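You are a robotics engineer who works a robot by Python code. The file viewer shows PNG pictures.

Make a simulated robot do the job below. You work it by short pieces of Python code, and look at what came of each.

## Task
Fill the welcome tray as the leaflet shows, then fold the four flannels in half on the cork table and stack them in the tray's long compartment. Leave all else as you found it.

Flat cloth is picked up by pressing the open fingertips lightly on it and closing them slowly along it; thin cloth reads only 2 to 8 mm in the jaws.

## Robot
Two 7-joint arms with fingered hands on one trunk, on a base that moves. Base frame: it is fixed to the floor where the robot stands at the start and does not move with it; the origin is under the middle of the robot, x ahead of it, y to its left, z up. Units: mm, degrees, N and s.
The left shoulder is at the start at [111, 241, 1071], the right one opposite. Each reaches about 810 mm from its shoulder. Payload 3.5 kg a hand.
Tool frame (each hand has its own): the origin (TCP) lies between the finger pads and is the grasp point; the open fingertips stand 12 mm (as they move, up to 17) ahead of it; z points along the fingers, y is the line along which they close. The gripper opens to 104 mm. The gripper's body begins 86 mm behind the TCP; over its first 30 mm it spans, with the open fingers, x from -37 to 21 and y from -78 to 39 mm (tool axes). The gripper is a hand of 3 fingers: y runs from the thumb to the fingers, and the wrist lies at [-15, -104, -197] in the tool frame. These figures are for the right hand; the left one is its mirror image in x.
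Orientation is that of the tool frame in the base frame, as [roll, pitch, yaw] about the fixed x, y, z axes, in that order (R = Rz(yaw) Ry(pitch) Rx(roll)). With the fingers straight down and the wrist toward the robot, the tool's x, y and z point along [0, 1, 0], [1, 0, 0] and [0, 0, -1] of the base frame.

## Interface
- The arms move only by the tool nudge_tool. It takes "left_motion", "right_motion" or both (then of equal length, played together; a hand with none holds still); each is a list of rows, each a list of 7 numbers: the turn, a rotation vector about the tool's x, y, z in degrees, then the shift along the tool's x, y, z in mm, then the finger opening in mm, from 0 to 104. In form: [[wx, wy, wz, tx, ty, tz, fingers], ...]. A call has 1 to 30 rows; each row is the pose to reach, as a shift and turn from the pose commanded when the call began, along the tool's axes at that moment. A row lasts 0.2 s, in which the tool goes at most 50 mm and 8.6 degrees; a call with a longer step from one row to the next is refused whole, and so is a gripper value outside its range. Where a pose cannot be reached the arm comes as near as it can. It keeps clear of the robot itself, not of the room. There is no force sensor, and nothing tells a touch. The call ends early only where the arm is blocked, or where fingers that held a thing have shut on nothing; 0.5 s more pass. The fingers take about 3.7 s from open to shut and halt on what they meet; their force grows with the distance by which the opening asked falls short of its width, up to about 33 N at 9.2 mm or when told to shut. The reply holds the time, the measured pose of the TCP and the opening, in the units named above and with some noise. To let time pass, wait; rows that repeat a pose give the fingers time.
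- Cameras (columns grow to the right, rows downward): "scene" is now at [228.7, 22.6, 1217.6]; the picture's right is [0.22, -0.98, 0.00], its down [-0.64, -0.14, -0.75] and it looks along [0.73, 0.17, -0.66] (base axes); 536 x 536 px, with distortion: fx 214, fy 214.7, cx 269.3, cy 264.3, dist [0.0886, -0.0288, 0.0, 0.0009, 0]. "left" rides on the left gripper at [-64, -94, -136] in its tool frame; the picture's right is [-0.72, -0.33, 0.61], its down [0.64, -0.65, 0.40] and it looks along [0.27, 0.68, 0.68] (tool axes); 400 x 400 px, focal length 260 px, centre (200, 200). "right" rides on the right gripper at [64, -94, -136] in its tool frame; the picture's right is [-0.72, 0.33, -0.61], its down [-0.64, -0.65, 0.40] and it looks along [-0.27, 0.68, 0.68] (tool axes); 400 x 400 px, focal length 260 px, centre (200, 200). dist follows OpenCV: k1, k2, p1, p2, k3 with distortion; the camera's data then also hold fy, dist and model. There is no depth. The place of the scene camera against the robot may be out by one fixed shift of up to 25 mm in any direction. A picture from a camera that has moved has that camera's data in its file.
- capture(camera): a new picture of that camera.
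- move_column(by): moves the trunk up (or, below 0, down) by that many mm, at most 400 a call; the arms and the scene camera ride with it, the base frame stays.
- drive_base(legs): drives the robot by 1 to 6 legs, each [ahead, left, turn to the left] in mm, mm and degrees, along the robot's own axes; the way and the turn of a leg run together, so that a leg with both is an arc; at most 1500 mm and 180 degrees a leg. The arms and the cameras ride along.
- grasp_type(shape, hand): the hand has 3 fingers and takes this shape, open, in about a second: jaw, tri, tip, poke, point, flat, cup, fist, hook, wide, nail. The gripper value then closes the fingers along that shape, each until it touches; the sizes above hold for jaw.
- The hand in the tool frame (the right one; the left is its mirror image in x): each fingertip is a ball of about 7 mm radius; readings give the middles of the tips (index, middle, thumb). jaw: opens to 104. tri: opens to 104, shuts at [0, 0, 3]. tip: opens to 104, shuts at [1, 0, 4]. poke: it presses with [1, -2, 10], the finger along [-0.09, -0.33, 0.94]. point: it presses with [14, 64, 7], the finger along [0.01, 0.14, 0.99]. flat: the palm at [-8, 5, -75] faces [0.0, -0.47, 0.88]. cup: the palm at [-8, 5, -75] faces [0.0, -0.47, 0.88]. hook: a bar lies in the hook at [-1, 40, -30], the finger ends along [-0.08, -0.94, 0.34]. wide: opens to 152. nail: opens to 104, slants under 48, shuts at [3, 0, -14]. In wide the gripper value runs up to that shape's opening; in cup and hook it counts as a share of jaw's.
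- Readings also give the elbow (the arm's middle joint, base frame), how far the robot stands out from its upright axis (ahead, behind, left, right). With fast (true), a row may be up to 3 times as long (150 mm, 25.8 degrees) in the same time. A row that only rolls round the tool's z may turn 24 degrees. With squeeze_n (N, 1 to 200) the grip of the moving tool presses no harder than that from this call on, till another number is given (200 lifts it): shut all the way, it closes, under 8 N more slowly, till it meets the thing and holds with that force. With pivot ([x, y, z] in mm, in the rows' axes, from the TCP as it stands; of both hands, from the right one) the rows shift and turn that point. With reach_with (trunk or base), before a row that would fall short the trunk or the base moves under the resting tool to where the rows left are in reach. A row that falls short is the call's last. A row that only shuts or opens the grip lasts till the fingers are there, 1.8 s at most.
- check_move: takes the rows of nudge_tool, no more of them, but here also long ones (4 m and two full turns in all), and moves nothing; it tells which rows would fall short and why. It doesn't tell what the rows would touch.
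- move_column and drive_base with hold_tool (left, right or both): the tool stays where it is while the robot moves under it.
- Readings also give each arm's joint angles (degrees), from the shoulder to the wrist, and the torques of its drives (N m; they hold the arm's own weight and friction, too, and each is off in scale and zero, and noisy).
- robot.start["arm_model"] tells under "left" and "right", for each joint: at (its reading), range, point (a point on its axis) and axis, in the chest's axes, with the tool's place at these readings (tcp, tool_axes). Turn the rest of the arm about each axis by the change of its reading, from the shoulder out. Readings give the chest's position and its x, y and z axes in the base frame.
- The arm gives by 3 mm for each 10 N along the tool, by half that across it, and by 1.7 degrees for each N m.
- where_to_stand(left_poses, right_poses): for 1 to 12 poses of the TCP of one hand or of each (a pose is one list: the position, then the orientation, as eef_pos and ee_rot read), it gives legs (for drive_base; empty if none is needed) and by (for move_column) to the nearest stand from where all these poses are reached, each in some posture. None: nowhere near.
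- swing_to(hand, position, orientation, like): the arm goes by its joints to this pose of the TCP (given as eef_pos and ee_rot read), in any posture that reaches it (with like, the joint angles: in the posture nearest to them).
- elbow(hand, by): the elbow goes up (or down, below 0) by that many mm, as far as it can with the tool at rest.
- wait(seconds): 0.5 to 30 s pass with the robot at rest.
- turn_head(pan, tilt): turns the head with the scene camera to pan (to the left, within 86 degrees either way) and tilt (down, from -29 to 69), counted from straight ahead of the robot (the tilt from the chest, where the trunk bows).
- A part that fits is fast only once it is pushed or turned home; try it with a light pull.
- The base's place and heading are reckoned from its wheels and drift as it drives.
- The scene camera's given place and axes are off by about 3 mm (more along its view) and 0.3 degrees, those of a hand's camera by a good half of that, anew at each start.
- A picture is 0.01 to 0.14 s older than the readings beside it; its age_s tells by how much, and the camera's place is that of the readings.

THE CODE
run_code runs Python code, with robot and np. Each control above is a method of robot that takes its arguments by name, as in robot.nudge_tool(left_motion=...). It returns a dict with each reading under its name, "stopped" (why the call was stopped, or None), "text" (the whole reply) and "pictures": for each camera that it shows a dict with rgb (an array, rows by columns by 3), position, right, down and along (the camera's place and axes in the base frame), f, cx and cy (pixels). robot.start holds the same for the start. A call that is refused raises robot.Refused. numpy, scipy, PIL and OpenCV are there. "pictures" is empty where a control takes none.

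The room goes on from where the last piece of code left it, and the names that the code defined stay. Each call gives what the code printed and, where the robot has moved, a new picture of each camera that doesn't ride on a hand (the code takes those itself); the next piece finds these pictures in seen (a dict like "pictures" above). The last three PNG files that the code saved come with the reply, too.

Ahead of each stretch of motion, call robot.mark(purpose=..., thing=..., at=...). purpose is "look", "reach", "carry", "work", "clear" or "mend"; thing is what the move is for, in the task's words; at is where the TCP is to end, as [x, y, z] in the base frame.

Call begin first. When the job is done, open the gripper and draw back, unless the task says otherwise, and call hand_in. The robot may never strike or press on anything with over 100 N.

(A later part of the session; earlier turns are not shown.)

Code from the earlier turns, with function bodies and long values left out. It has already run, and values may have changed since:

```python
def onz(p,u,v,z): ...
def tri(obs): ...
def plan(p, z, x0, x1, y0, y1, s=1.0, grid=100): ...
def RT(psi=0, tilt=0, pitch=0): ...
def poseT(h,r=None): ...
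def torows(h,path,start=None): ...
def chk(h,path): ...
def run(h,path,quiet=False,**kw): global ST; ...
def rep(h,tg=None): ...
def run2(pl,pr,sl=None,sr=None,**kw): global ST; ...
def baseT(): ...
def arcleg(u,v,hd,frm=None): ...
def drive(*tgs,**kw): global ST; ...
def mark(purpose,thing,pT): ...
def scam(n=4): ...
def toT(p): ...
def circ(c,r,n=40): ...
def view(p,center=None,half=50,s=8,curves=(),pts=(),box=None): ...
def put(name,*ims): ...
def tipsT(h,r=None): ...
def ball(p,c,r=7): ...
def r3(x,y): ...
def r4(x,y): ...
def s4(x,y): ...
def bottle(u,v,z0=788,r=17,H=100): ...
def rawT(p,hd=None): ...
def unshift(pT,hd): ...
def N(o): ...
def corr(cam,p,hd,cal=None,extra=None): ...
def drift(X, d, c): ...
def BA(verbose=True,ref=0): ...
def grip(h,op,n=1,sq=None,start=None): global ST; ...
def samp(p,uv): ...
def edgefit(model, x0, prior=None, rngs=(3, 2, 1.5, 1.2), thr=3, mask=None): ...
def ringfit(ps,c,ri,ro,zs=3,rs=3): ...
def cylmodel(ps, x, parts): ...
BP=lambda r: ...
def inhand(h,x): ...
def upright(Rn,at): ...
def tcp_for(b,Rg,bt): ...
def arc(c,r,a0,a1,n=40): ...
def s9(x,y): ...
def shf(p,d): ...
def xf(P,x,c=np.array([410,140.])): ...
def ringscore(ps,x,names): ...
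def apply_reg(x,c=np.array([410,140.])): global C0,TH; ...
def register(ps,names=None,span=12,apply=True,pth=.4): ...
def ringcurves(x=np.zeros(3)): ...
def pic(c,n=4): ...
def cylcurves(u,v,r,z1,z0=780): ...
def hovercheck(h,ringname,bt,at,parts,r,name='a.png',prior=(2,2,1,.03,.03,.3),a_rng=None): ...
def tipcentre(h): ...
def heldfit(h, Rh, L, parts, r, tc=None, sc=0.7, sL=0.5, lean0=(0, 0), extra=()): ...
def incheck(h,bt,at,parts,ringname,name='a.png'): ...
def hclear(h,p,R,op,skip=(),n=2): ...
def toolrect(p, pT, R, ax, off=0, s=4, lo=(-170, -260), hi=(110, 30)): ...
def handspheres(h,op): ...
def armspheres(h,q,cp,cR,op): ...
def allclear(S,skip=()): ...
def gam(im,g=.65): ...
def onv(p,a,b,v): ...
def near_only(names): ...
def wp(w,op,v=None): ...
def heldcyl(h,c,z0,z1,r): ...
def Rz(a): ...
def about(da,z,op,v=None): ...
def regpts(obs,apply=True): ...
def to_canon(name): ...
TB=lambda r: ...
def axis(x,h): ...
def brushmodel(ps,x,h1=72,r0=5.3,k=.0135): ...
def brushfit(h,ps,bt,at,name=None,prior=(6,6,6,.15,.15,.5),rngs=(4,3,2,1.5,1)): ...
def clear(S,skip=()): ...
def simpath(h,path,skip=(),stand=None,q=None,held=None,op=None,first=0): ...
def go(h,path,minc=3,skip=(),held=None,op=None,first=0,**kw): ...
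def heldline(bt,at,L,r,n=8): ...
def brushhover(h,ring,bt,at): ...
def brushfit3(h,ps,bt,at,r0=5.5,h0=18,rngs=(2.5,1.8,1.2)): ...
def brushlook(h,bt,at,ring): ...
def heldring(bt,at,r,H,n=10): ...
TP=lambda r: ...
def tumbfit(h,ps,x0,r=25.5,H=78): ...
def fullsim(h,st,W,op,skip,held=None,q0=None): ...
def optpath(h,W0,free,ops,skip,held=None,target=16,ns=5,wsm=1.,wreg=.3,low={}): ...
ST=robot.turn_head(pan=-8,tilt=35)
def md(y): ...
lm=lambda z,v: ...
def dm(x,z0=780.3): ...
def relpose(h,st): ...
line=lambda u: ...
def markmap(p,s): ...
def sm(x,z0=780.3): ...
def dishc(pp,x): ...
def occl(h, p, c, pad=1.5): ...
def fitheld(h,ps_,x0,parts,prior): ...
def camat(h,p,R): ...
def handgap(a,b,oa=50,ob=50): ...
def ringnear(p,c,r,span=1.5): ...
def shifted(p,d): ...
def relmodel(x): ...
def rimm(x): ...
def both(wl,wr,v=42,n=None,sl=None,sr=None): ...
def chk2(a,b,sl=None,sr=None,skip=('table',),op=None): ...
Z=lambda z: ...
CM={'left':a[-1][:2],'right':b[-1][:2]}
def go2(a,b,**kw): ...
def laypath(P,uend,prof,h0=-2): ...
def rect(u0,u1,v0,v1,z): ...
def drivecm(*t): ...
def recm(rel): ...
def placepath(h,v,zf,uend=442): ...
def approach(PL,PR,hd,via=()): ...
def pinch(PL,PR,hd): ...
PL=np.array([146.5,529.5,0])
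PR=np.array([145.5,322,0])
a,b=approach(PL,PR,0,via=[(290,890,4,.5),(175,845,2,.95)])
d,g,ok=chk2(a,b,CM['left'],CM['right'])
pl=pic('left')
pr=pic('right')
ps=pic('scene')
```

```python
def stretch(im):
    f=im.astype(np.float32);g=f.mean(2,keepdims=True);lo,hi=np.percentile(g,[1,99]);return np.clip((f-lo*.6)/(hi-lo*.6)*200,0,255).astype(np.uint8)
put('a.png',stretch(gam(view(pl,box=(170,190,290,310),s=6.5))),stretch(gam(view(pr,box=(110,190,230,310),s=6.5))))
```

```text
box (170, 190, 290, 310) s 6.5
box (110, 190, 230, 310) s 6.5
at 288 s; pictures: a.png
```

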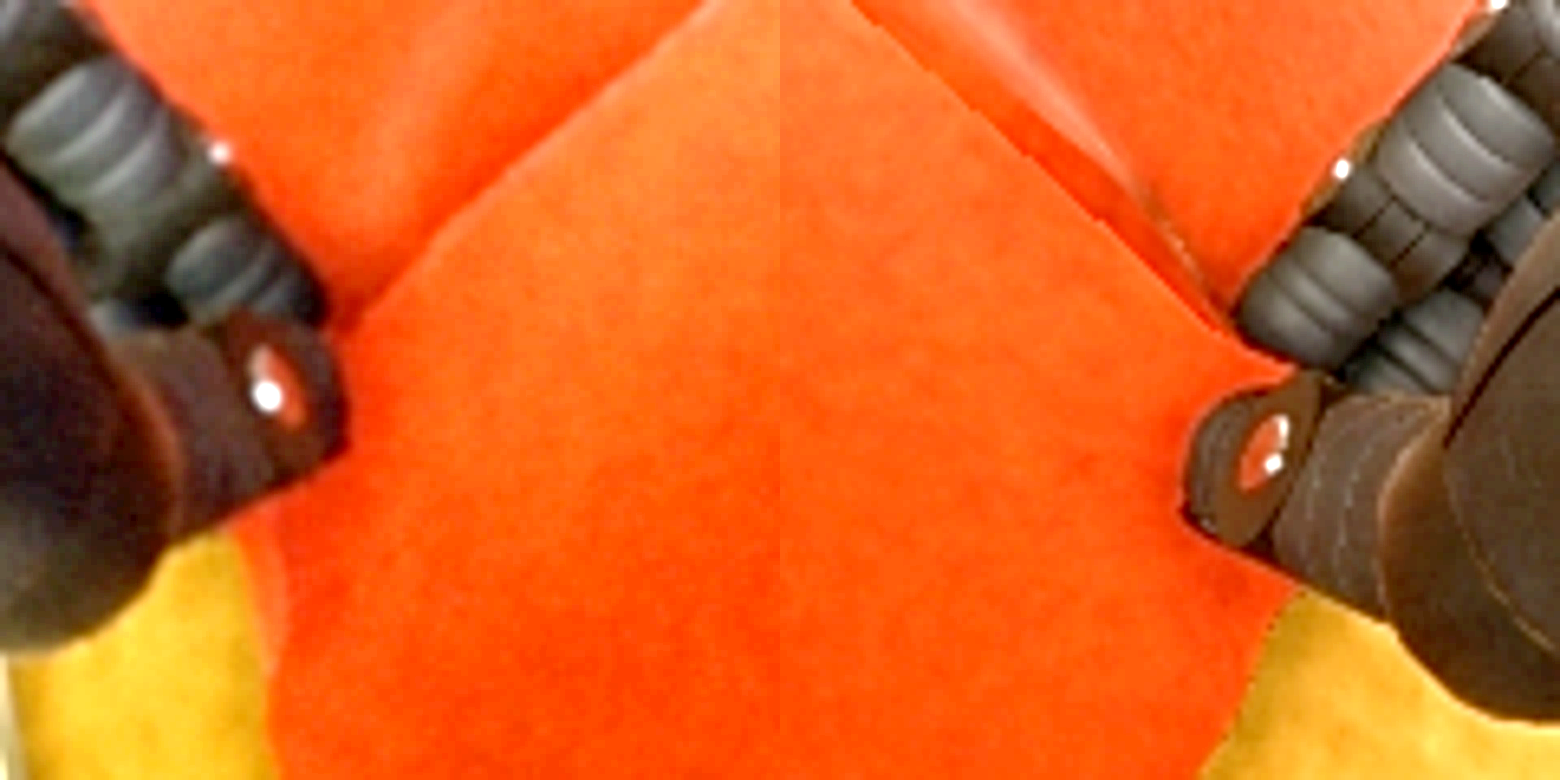

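```python
mark('work','red flannel',[265,312,800])
Rp=RT(0,0,1.2);zs=[797,803,811,820]
go2([(PL+Z(z),Rp,0) for z in zs],[(PR+Z(z),Rp,0) for z in zs])
print(ST['left_fingertips'],ST['right_fingertips'])
pl=pic('left');pr=pic('right');ps=pic('scene')
put('a.png',gam(view(pl,box=(0,0,400,400),s=2)),gam(view(pr,box=(0,0,400,400),s=2)))
put('b.png',gam(plan(ps,782.5,-20,330,250,600,2.5)))
```

```text
t 289.1 left stopped None T [146.2 531.4 821.1] open 0.0 q [90.7, 38.1, -89.3, 133.8, 38.6, -94.8, 92.7] chest [-230.9  422.5 1079.7] ('err', array([-0.3,  1.9,  1.1]), np.float64(0.5))
t 289.1 right stopped None T [144.7 321.4 821.1] open 7.8 q [98.6, 35.8, -97.4, 133.2, 41.5, -91.2, 99.1] chest [-230.9  422.5 1079.7] ('err', array([-0.8, -0.6,  1.1]), np.float64(0.2))
[[-5.0, 6.8, 4.3], [10.9, 0.9, 0.8], [0.6, 6.3, -1.1]] [[1.6, 9.1, 2.1], [-10.6, 9.8, 2.7], [-1.1, -7.5, 1.3]]
box (0, 0, 400, 400) s 2
box (0, 0, 400, 400) s 2
at 289 s; pictures: scene, a.png, b.png
```

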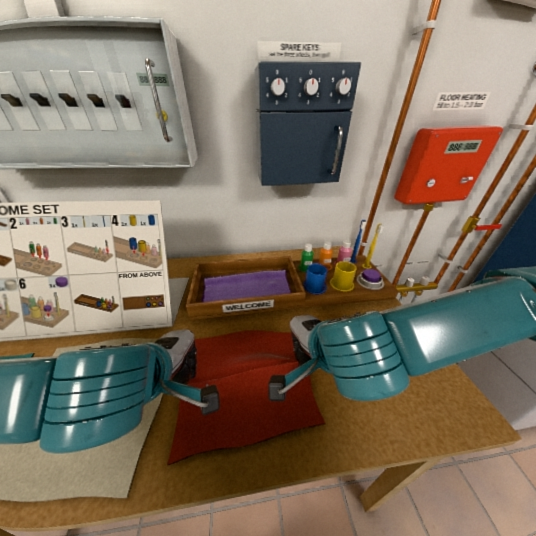

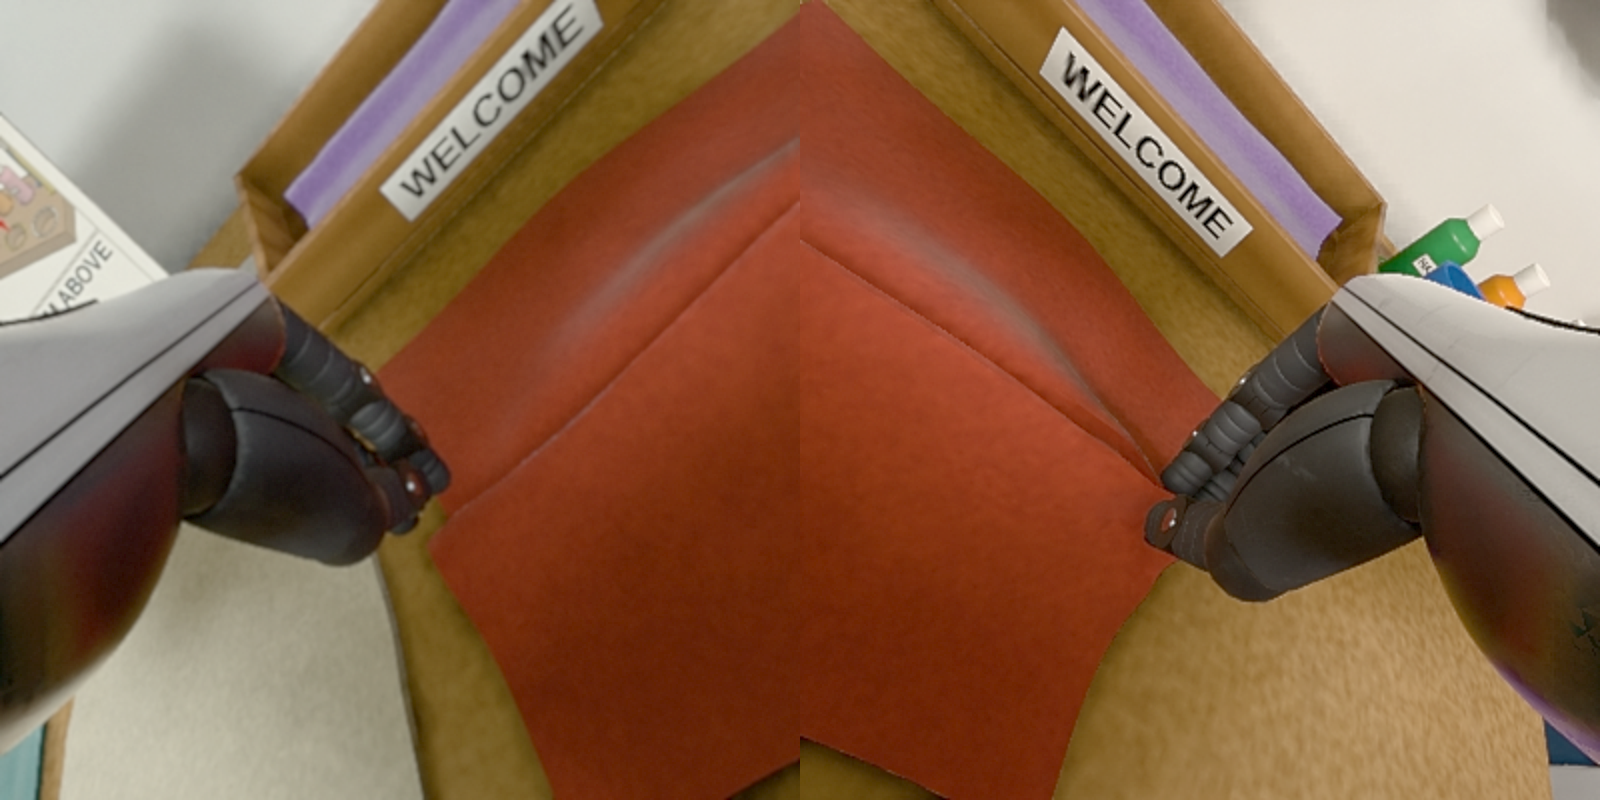

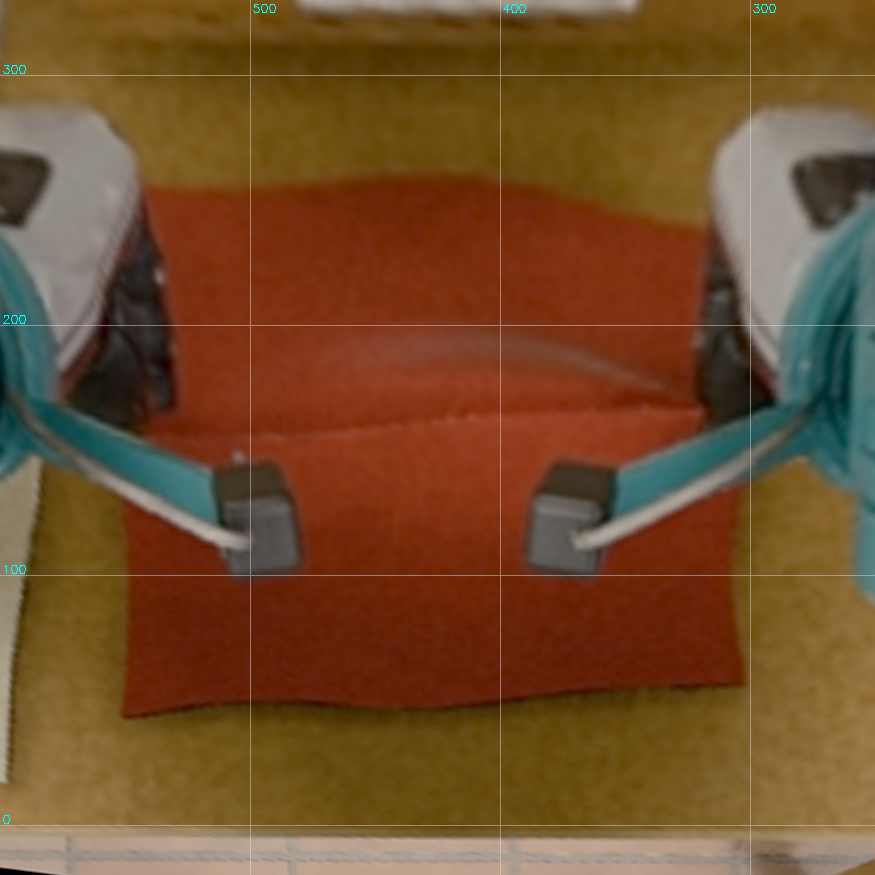

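```python
mark('mend','red flannel',PR+Z(792))
PL2=np.array([150.5,526,0])
# left fingers open on the way down, right hand sets its end back
a=[(PL2+Z(z),Rp,o) for z,o in ((819,8),(816,16),(813,24),(809,32),(804,36),(800,36),(796,36),(792.5,36))]
b=[(PR+Z(z),Rp,0) for z in (818,814,810,806,802,798,795,792.5)]
go2(a,b)
go2([(PL2+Z(792.5),Rp,o) for o in (50,63,76)],[(PR+Z(792.5),Rp,o) for o in (22,44,64)])
pl=pic('left');pr=pic('right');ps=pic('scene')
put('a.png',gam(view(pl,box=(0,0,400,400),s=2)),gam(view(pr,box=(0,0,400,400),s=2)))
put('b.png',gam(plan(ps,782.5,-20,330,250,600,2.5)))
```

```text
t 291.3 left stopped None T [150.4 527.6 794.8] open 35.1 q [87.4, 37.3, -91.5, 131.0, 33.9, -92.5, 92.7] chest [-231.7  422.5 1079.9] ('err', array([-0.1,  1.6,  2.3]), np.float64(0.49))
t 291.3 right stopped None T [145.3 321.8 796.6] open 7.5 q [95.3, 35.6, -99.6, 131.6, 36.7, -89.6, 99.5] chest [-231.7  422.5 1079.9] ('err', array([-0.2, -0.2,  4.1]), np.float64(0.18))
t 295.0 left stopped None T [149.4 527.3 794.6] open 58.0 q [87.5, 37.2, -91.4, 131.1, 34.4, -92.5, 92.6] chest [-231.3  422.3 1079.7] ('err', array([-1.1,  1.3,  2.1]), np.float64(0.7))
t 295.0 right stopped None T [144.9 321.3 794.1] open 36.4 q [95.1, 35.6, -99.8, 131.5, 36.4, -89.6, 99.5] chest [-231.3  422.3 1079.7] ('err', array([-0.6, -0.7,  1.6]), np.float64(0.2))
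box (0, 0, 400, 400) s 2
box (0, 0, 400, 400) s 2
at 295 s; pictures: scene, a.png, b.png
```

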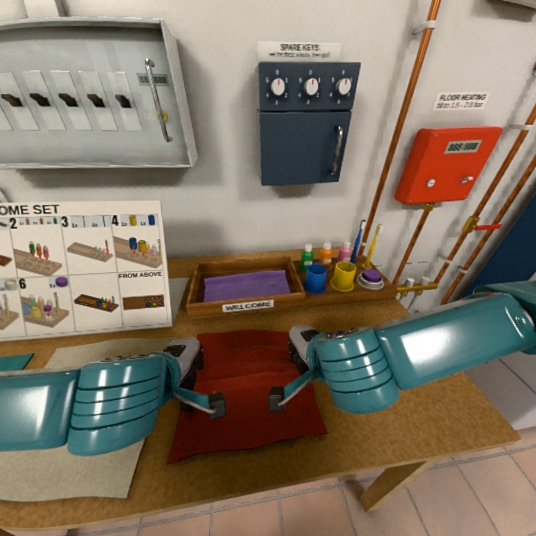

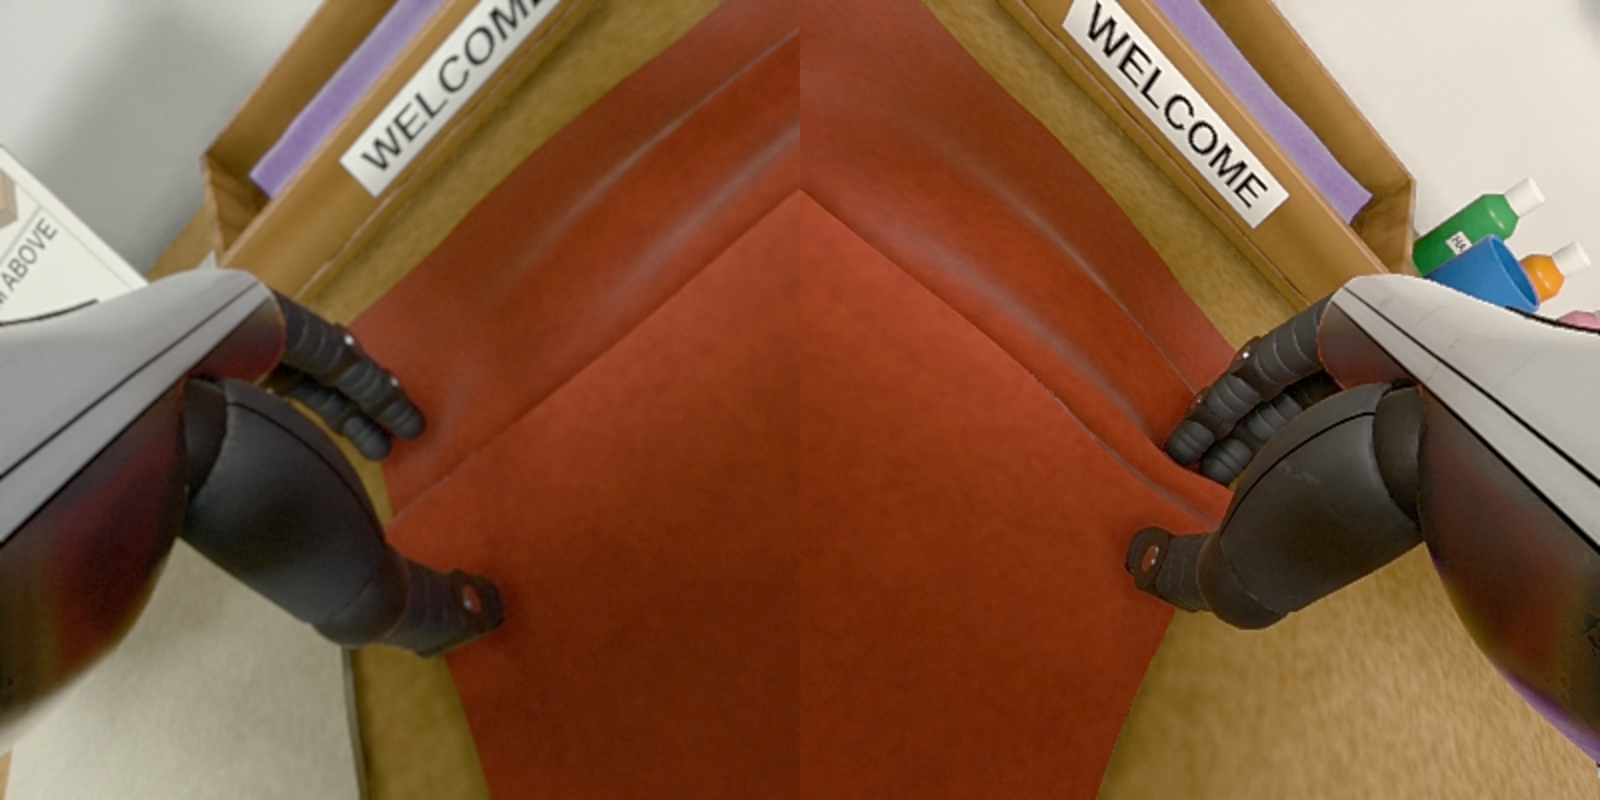

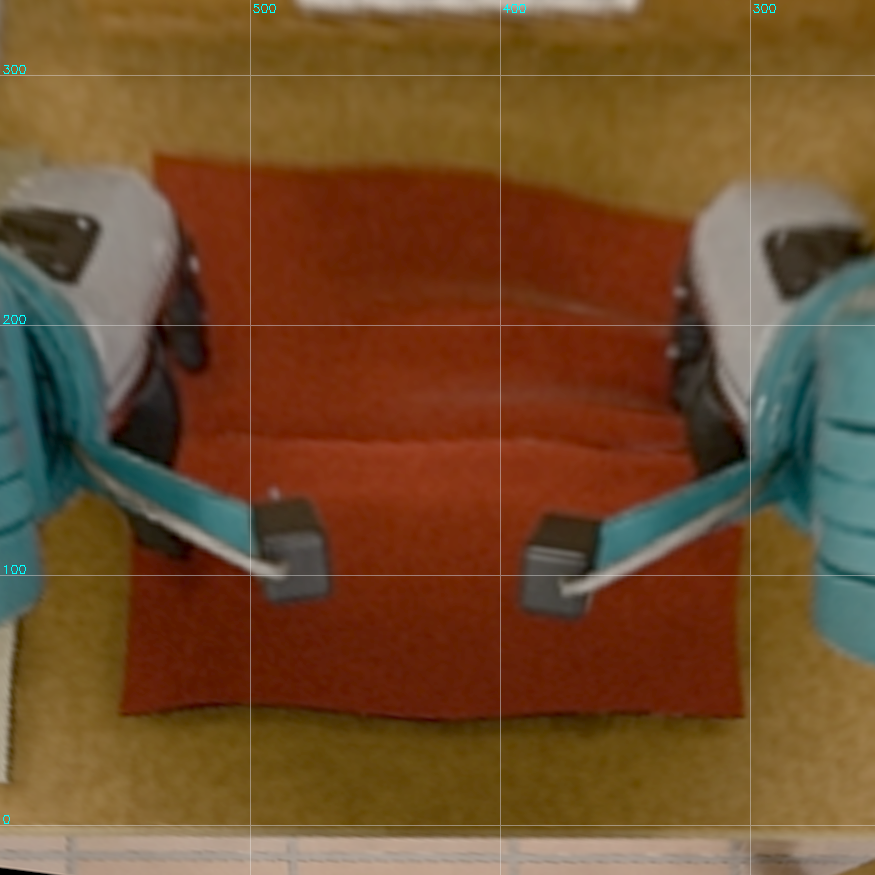

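```python
r=robot.capture(camera='scene')
for h in ('left','right'):
    print(h,r.get(h+'_opening'),r.get(h+'_fingertips'),ST[h+'_fingertips'])
    p,R=poseT(h);print(np.array(ST[h+'_fingertips'])@R.T+p)
put('a.png',stretch(gam(view(pl,box=(150,120,350,320),s=4))),stretch(gam(view(pr,box=(50,120,250,320),s=4))))
```

```text
left None None [[-6.2, 34.2, 4.9], [11.6, 37.7, 4.7], [-0.1, -36.7, 3.2]]
[[183.6 520.8 790.1]
 [187.2 538.6 790.5]
 [112.7 527.5 790.9]]
right None None [[5.0, 22.0, 3.1], [-10.7, 26.5, 3.3], [0.4, -16.8, 0.2]]
[[167.  326.3 791.4]
 [171.5 310.6 791.3]
 [128.2 321.7 793.6]]
box (150, 120, 350, 320) s 4
box (50, 120, 250, 320) s 4
at 295 s; pictures: a.png
```

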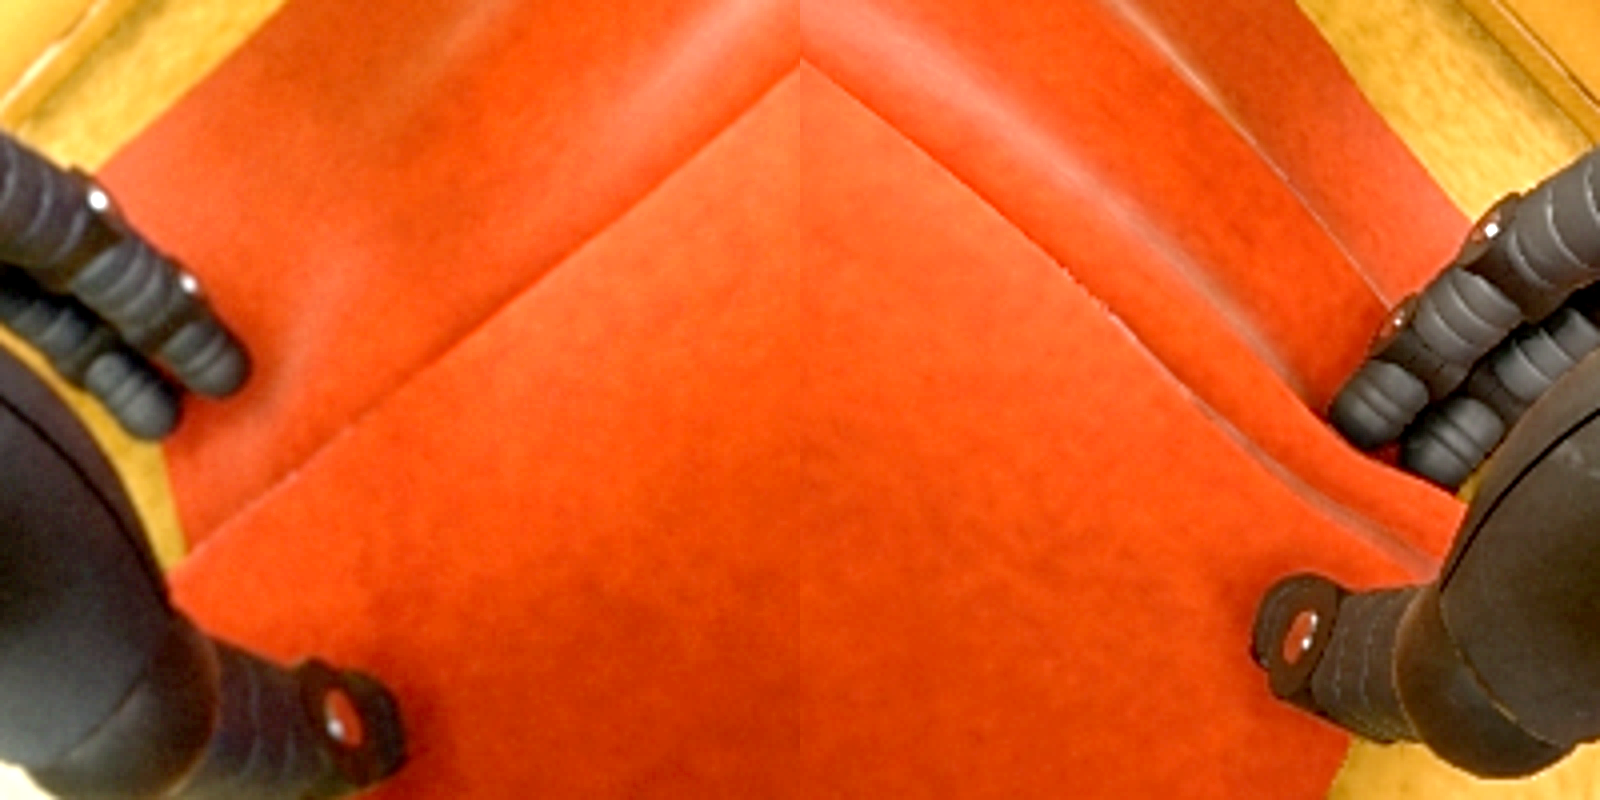

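```python
def dragpath(tipP,ty,op,D):
    o=[]
    for pt,f in ((-5,0),(-11,.05),(-12,.25),(-12,.5),(-12,.75),(-12,.93),(-12,1)):
        R=RT(0,0,pt);o.append((np.array(tipP)+[D*f,0,0]-R@[0,ty,4],R,op))
    return o
a=dragpath([185,526,788.3],36,58,30);b=dragpath([169.5,322,788.3],25,36,42)
d,g,ok=chk2(a,b,CM['left'],CM['right']);assert ok
go2(a,b)
print(ST['left_fingertips'],ST['right_fingertips'])
pl=pic('left');pr=pic('right');ps=pic('scene')
put('a.png',gam(view(pl,box=(0,0,400,400),s=2)),gam(view(pr,box=(0,0,400,400),s=2)))
put('b.png',gam(plan(ps,782.5,-20,330,250,600,2.5)))
```

```text
sim left rows 7 ikerr 0.1 margin 16 q [ 98.  35. -95. 116.  57. -82.  85.] [('wfront', 67, (6, 4)), ('wleft', 69, (6, 13)), ('tfloor', 73, (6, 4)), ('leaflet', 88, (6, 13))]
 sim right rows 7 ikerr 0.1 margin 16 q [ 99.  33. -96. 113.  57. -80.  84.] [('wfront', 66, (6, 4)), ('tfloor', 71, (6, 4)), ('wright', 75, (6, 13)), ('trayblock', 82, (6, 13))]
 gap 34 every row is in reach
t 297.1 left stopped None T [178.4 527.1 801.8] open 57.4 q [91.4, 35.0, -86.1, 116.1, 54.2, -87.4, 80.4] chest [-231.7  422.5 1078.8] ('err', array([-2.2,  1.1,  2.1]), np.float64(0.61))
t 297.1 right stopped None T [185.8 321.1 799.9] open 33.4 q [98.2, 34.0, -94.3, 114.0, 57.4, -81.3, 83.3] chest [-231.7  422.5 1078.8] ('err', array([-2.1, -0.9,  2.5]), np.float64(0.35))
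[[-6.5, 34.7, 3.7], [11.0, 35.9, 3.9], [-0.1, -36.7, 3.2]] [[6.0, 24.1, 3.8], [-10.7, 25.5, 4.2], [0.3, -25.5, 3.7]]
box (0, 0, 400, 400) s 2
box (0, 0, 400, 400) s 2
at 298 s; pictures: scene, a.png, b.png
```

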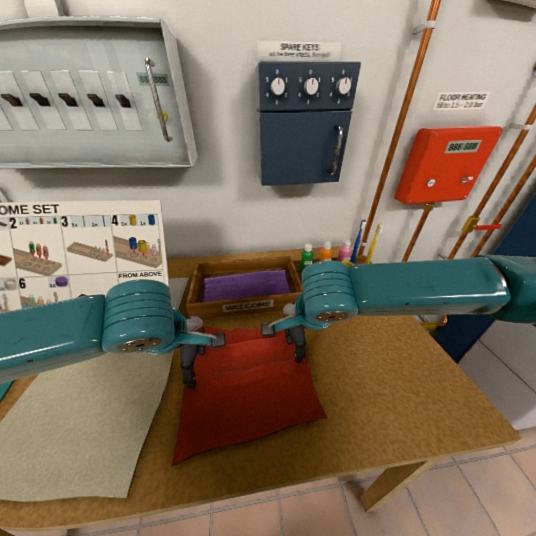

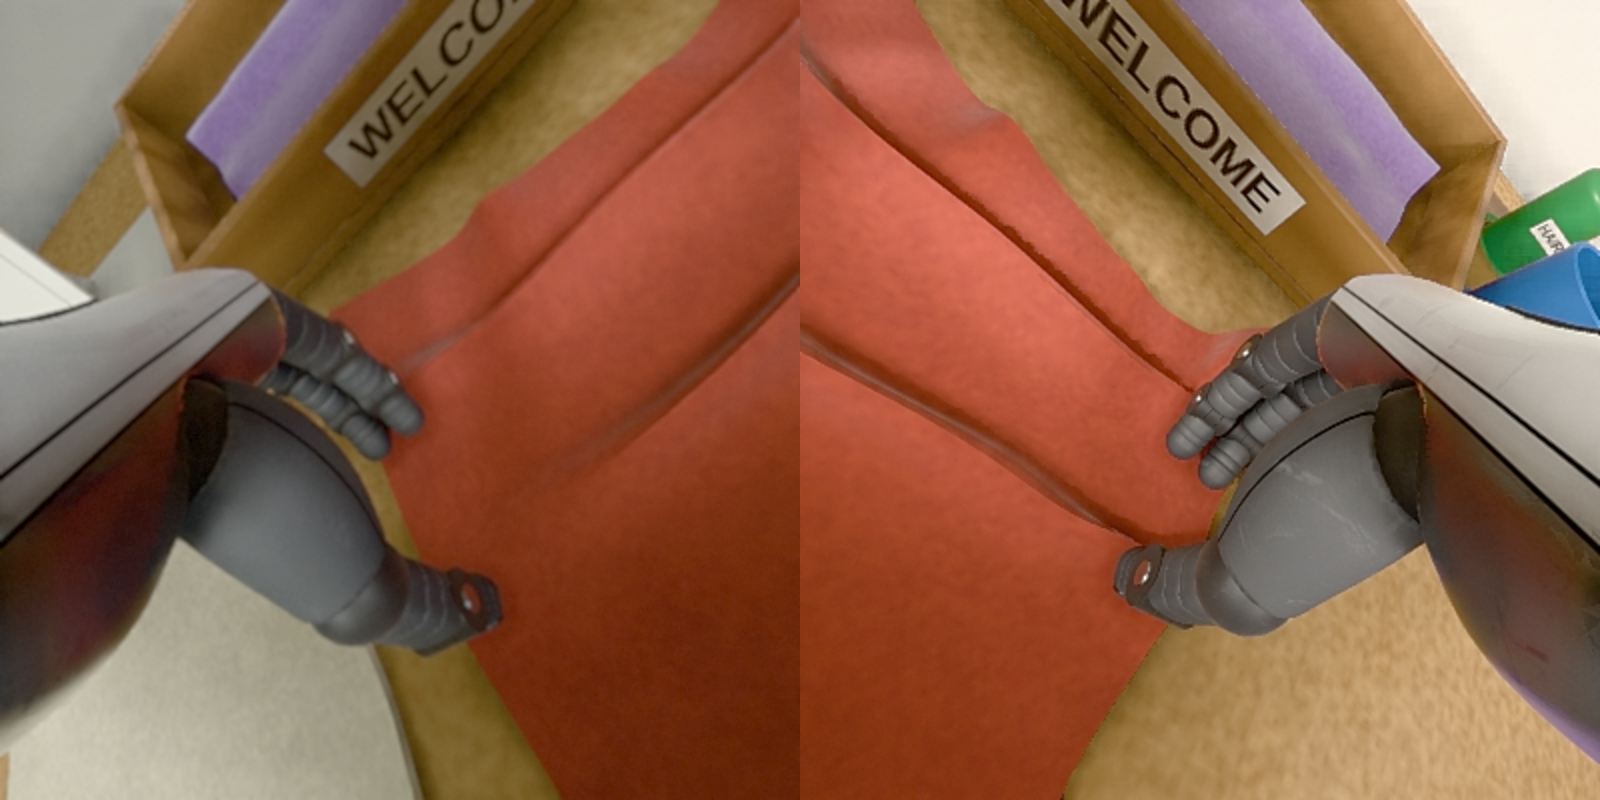

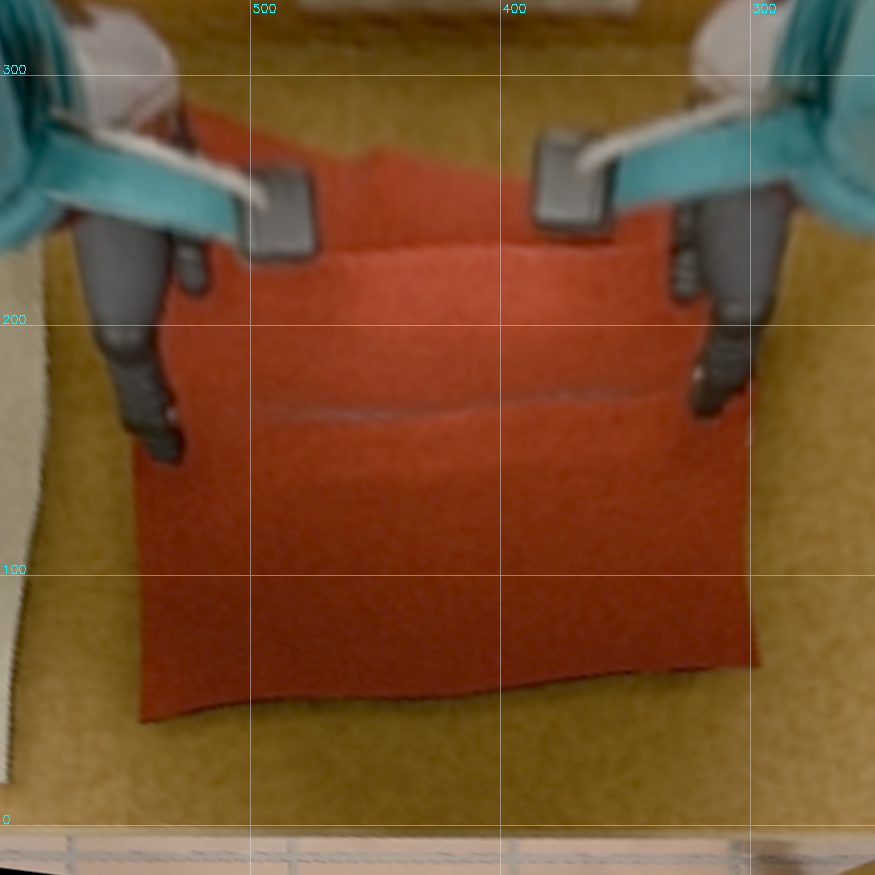

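```python
b=[]
for pt,du in ((-18,0),(-25,0),(-27,4),(-27,10),(-27,16),(-27,19)):
    R=RT(0,0,pt);b.append((np.array([211.5+du,322,788.5])-R@[0,25,4],R,36))
a=[(*CM['left'],58)]*len(b)
d,g,ok=chk2(a,b,CM['left'],CM['right']);assert ok
run('right',b,start=CM['right']);CM['right']=b[-1][:2]
pl=pic('left');pr=pic('right');ps=pic('scene')
put('a.png',gam(view(pl,box=(0,0,400,400),s=2)),gam(view(pr,box=(0,0,400,400),s=2)))
put('b.png',gam(plan(ps,782.5,-20,330,250,600,2.5)))
```

```text
sim left rows 6 ikerr 0.1 margin 28 q [ 98.  35. -94. 116.  57. -82.  84.] [('wfront', 67, (0, 4)), ('wleft', 69, (0, 13)), ('tfloor', 73, (0, 4)), ('leaflet', 88, (0, 13))]
 sim right rows 6 ikerr 0.0 margin 34 q [101.  28. -94.  93.  78. -80.  67.] [('wfront', 36, (5, 7)), ('tfloor', 44, (5, 4)), ('wright', 49, (5, 16)), ('trayblock', 59, (5, 13))]
 gap 38 every row is in reach
t 299.2 right stopped None T [208.6 321.1 805.3] open 34.6 q [98.5, 28.1, -90.2, 93.8, 75.5, -83.3, 66.2] chest [-231.4  422.3 1078.7] ('err', array([-1.4, -0.9,  1.9]), np.float64(0.23))
box (0, 0, 400, 400) s 2
box (0, 0, 400, 400) s 2
at 299 s; pictures: scene, a.png, b.png
```

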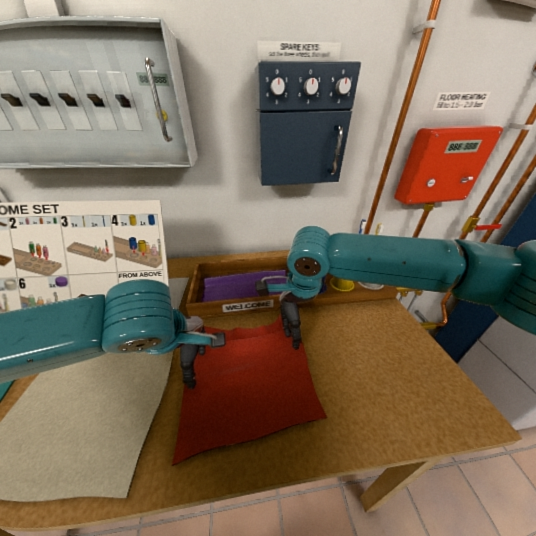

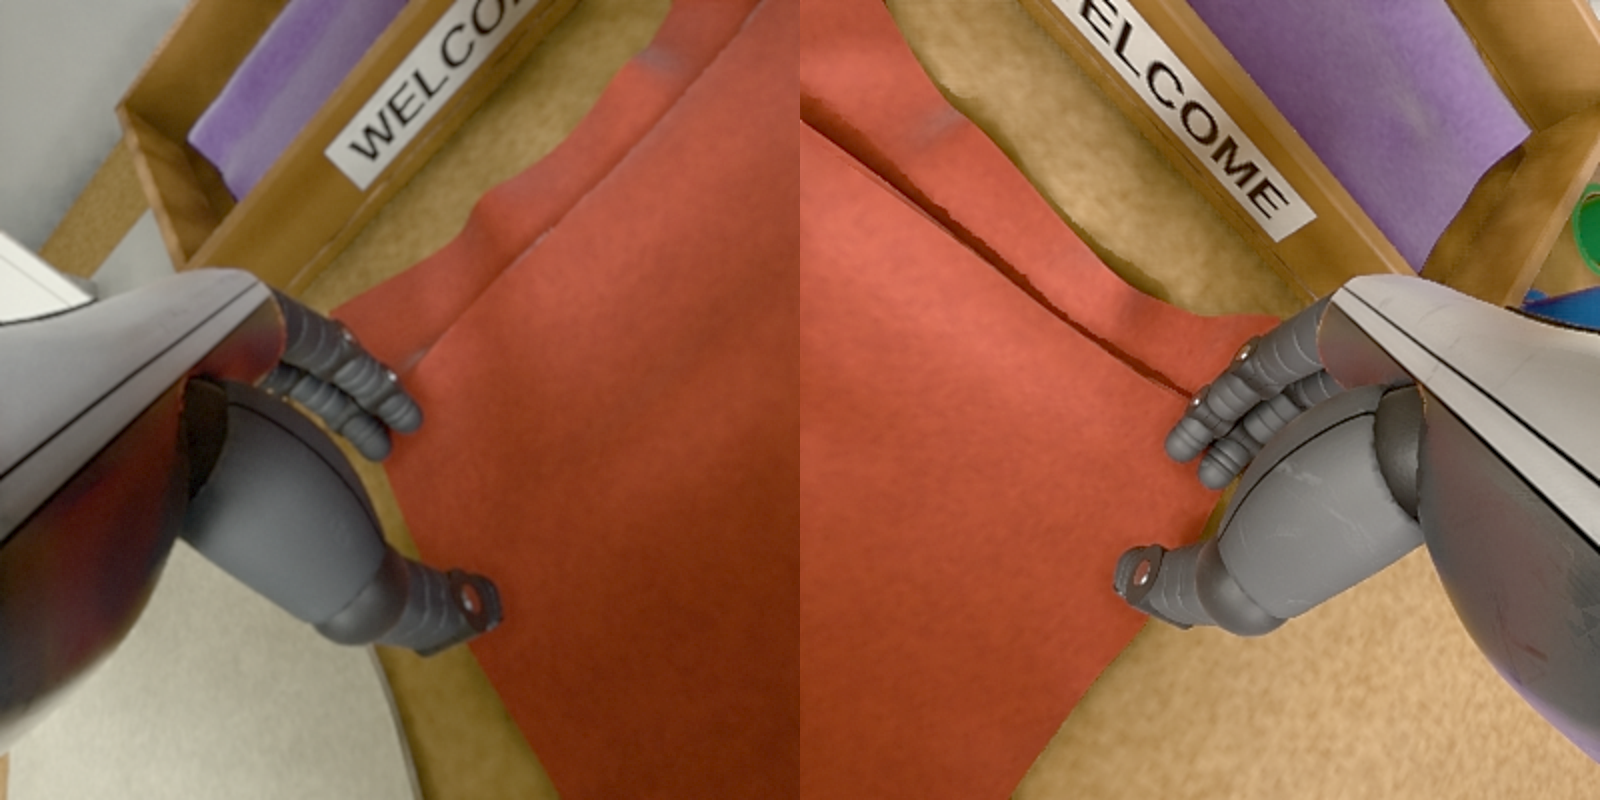

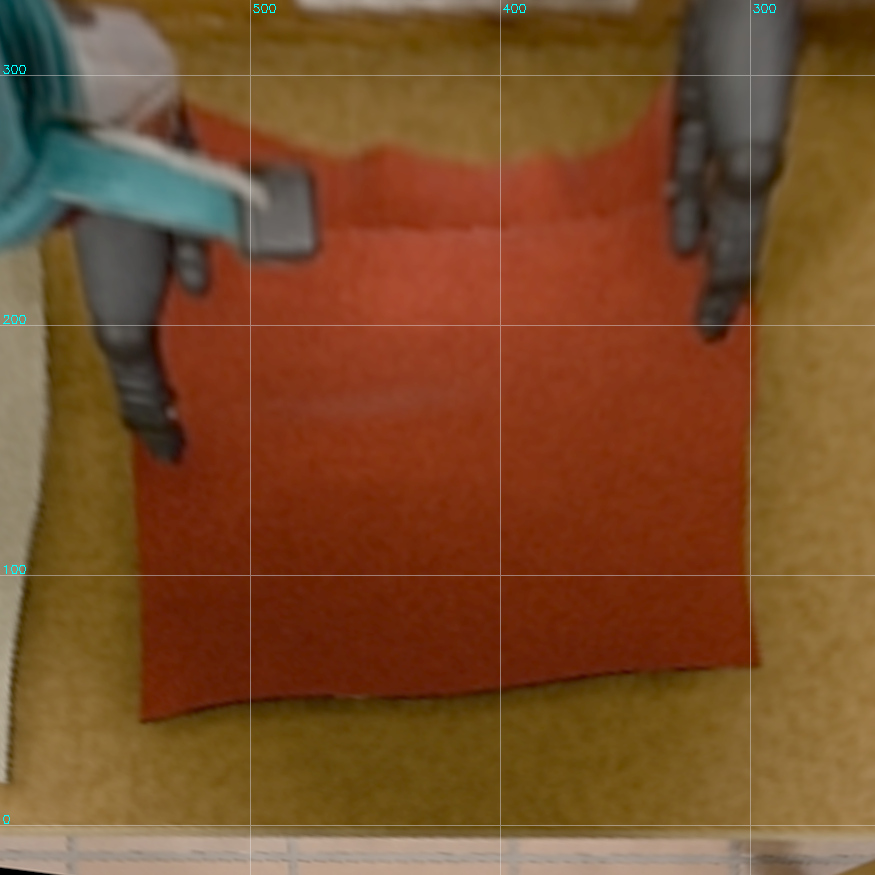

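```python
PL=np.array([173,524.5,0]);PR=np.array([191.3,322.5,0]);Rp=RT(4,0,1.2)
wl=[(CM['left'][0]+[-2,0,10],RT(1,0,-8),48,8),(PL+Z(803),Rp,33)]
wr=[(CM['right'][0]+[-4,0,10],RT(1,0,-20),35,8),(PR+Z(803),Rp,33)]
a,b=both(wl,wr,sl=CM['left'],sr=CM['right'])
a+=[(PL+Z(z),Rp,33) for z in (797,792.3)];b+=[(PR+Z(z),Rp,33) for z in (797,792)]
print([round(float(min((np.array([[0,s*(o/2+7),4] for s in (1,-1)])@R.T+p)[:,2])),1) for p,R,o in b])
d,g,ok=chk2(a,b,CM['left'],CM['right']);assert ok
go2(a,b)
print(ST['left_fingertips'],ST['right_fingertips'])
pl=pic('left');pr=pic('right');ps=pic('scene')
put('a.png',gam(view(pl,box=(0,0,400,400),s=2)),gam(view(pr,box=(0,0,400,400),s=2)))
put('b.png',gam(plan(ps,782.5,-20,330,250,600,2.5)))
```

```text
[794.8, 801.4, 803.7, 804.0, 801.6, 798.5, 792.5, 787.5]
 sim left rows 8 ikerr 0.1 margin 18 q [  96.   34. -100.  126.   38.  -88.  100.] [('wfront', 68, (0, 4)), ('wleft', 70, (0, 13)), ('tfloor', 76, (0, 4)), ('leaflet', 90, (0, 13))]
 sim right rows 8 ikerr 0.1 margin 21 q [ 94.  36. -97. 122.  38. -81.  88.] [('wfront', 40, (0, 14)), ('tfloor', 49, (0, 13)), ('wright', 53, (0, 14)), ('trayblock', 61, (0, 13))]
 gap 33 every row is in reach
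t 301.4 left stopped None T [173.1 525.8 794.5] open 32.4 q [89.3, 35.3, -91.6, 125.9, 35.9, -92.0, 94.5] chest [-230.9  422.5 1078.6] ('err', array([0.1, 1.3, 2.2]), np.float64(0.45))
t 301.4 right stopped None T [190.9 321.6 794.9] open 33.8 q [96.9, 36.3, -99.0, 122.7, 38.9, -79.8, 89.8] chest [-230.9  422.5 1078.6] ('err', array([-0.4, -0.9,  2.9]), np.float64(0.15))
[[-5.8, 23.9, 4.5], [11.1, 23.3, 4.0], [0.4, -22.0, 1.6]] [[6.6, 22.8, 3.7], [-11.0, 22.4, 4.2], [0.4, -24.3, 2.6]]
box (0, 0, 400, 400) s 2
box (0, 0, 400, 400) s 2
at 301 s; pictures: scene, a.png, b.png
```

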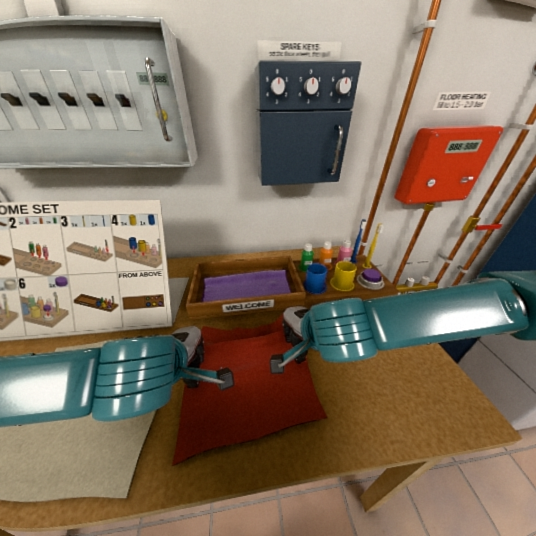

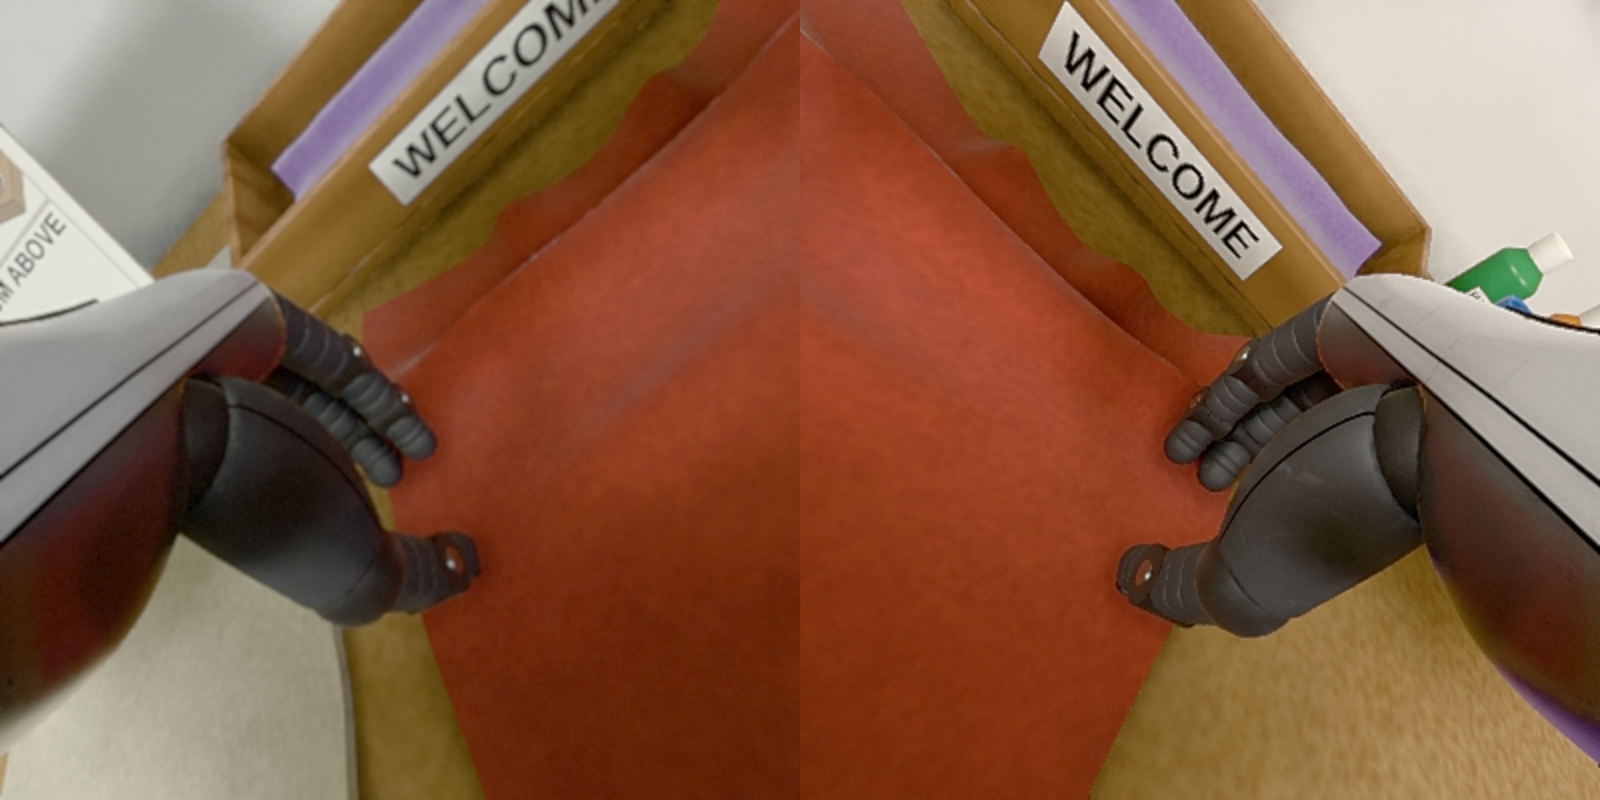

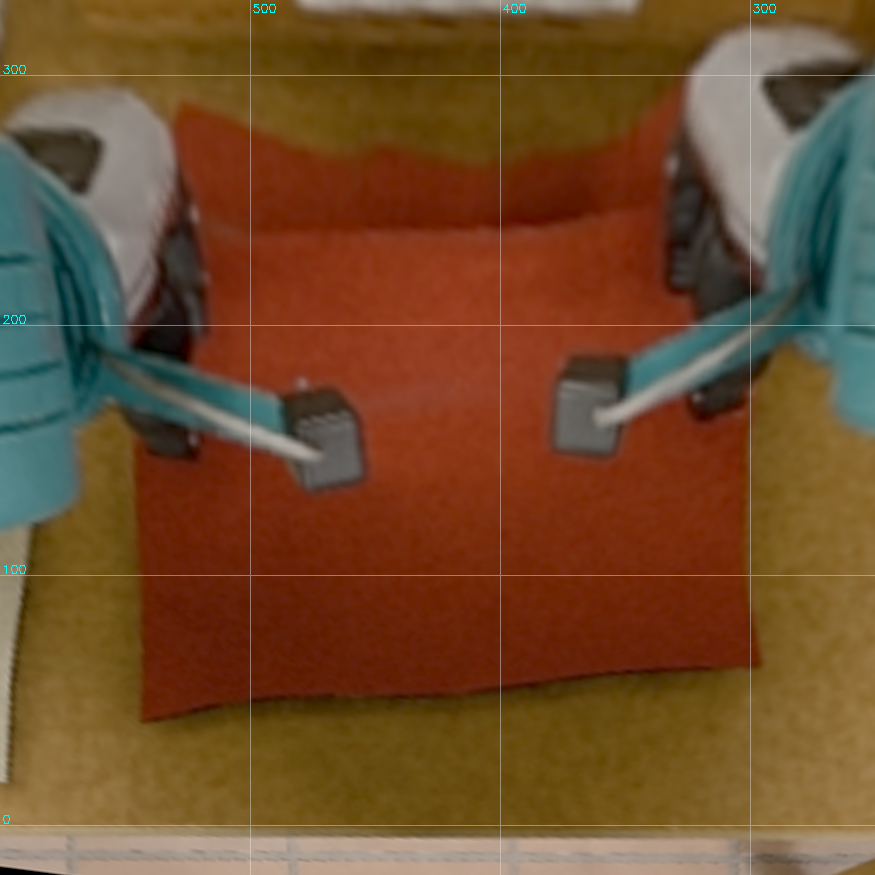

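```python
def pinch(PL,PR,hd,o0=33):
    Rp=RT(hd,0,1.2);ops=list(np.arange(o0-4,0,-4.))+[0,0]
    zl,zr=CM['left'][0][2],CM['right'][0][2]
    go2([(PL+Z(zl),Rp,o) for o in ops],[(PR+Z(zr),Rp,o) for o in ops],squeeze_n=25)
    print(ST['left_fingertips'],ST['right_fingertips'])
pinch(PL,PR,4)
pl=pic('left');pr=pic('right');ps=pic('scene')
put('a.png',gam(view(pl,box=(100,100,400,400),s=2.66)),gam(view(pr,box=(0,100,300,400),s=2.66)))
put('b.png',gam(plan(ps,782.5,-20,330,250,600,2.5)))
```

```text
t 305.5 left stopped None T [174.1 525.7 796.2] open 2.4 q [89.4, 35.3, -91.5, 126.0, 35.9, -92.1, 94.5] chest [-230.8  422.5 1078.5] ('err', array([1.1, 1.2, 3.9]), np.float64(0.37))
t 305.5 right stopped None T [191.1 321.8 794.1] open 0.0 q [96.9, 36.3, -99.0, 122.6, 38.8, -79.8, 89.9] chest [-230.8  422.5 1078.5] ('err', array([-0.2, -0.7,  2.1]), np.float64(0.15))
[[-9.3, 9.1, 4.3], [9.5, 3.6, 1.1], [-3.4, -2.4, 1.1]] [[7.0, 0.8, 4.0], [-13.1, 1.1, 2.4], [-3.5, 2.1, 2.3]]
box (100, 100, 400, 400) s 2.66
box (0, 100, 300, 400) s 2.66
at 306 s; pictures: scene, a.png, b.png
```

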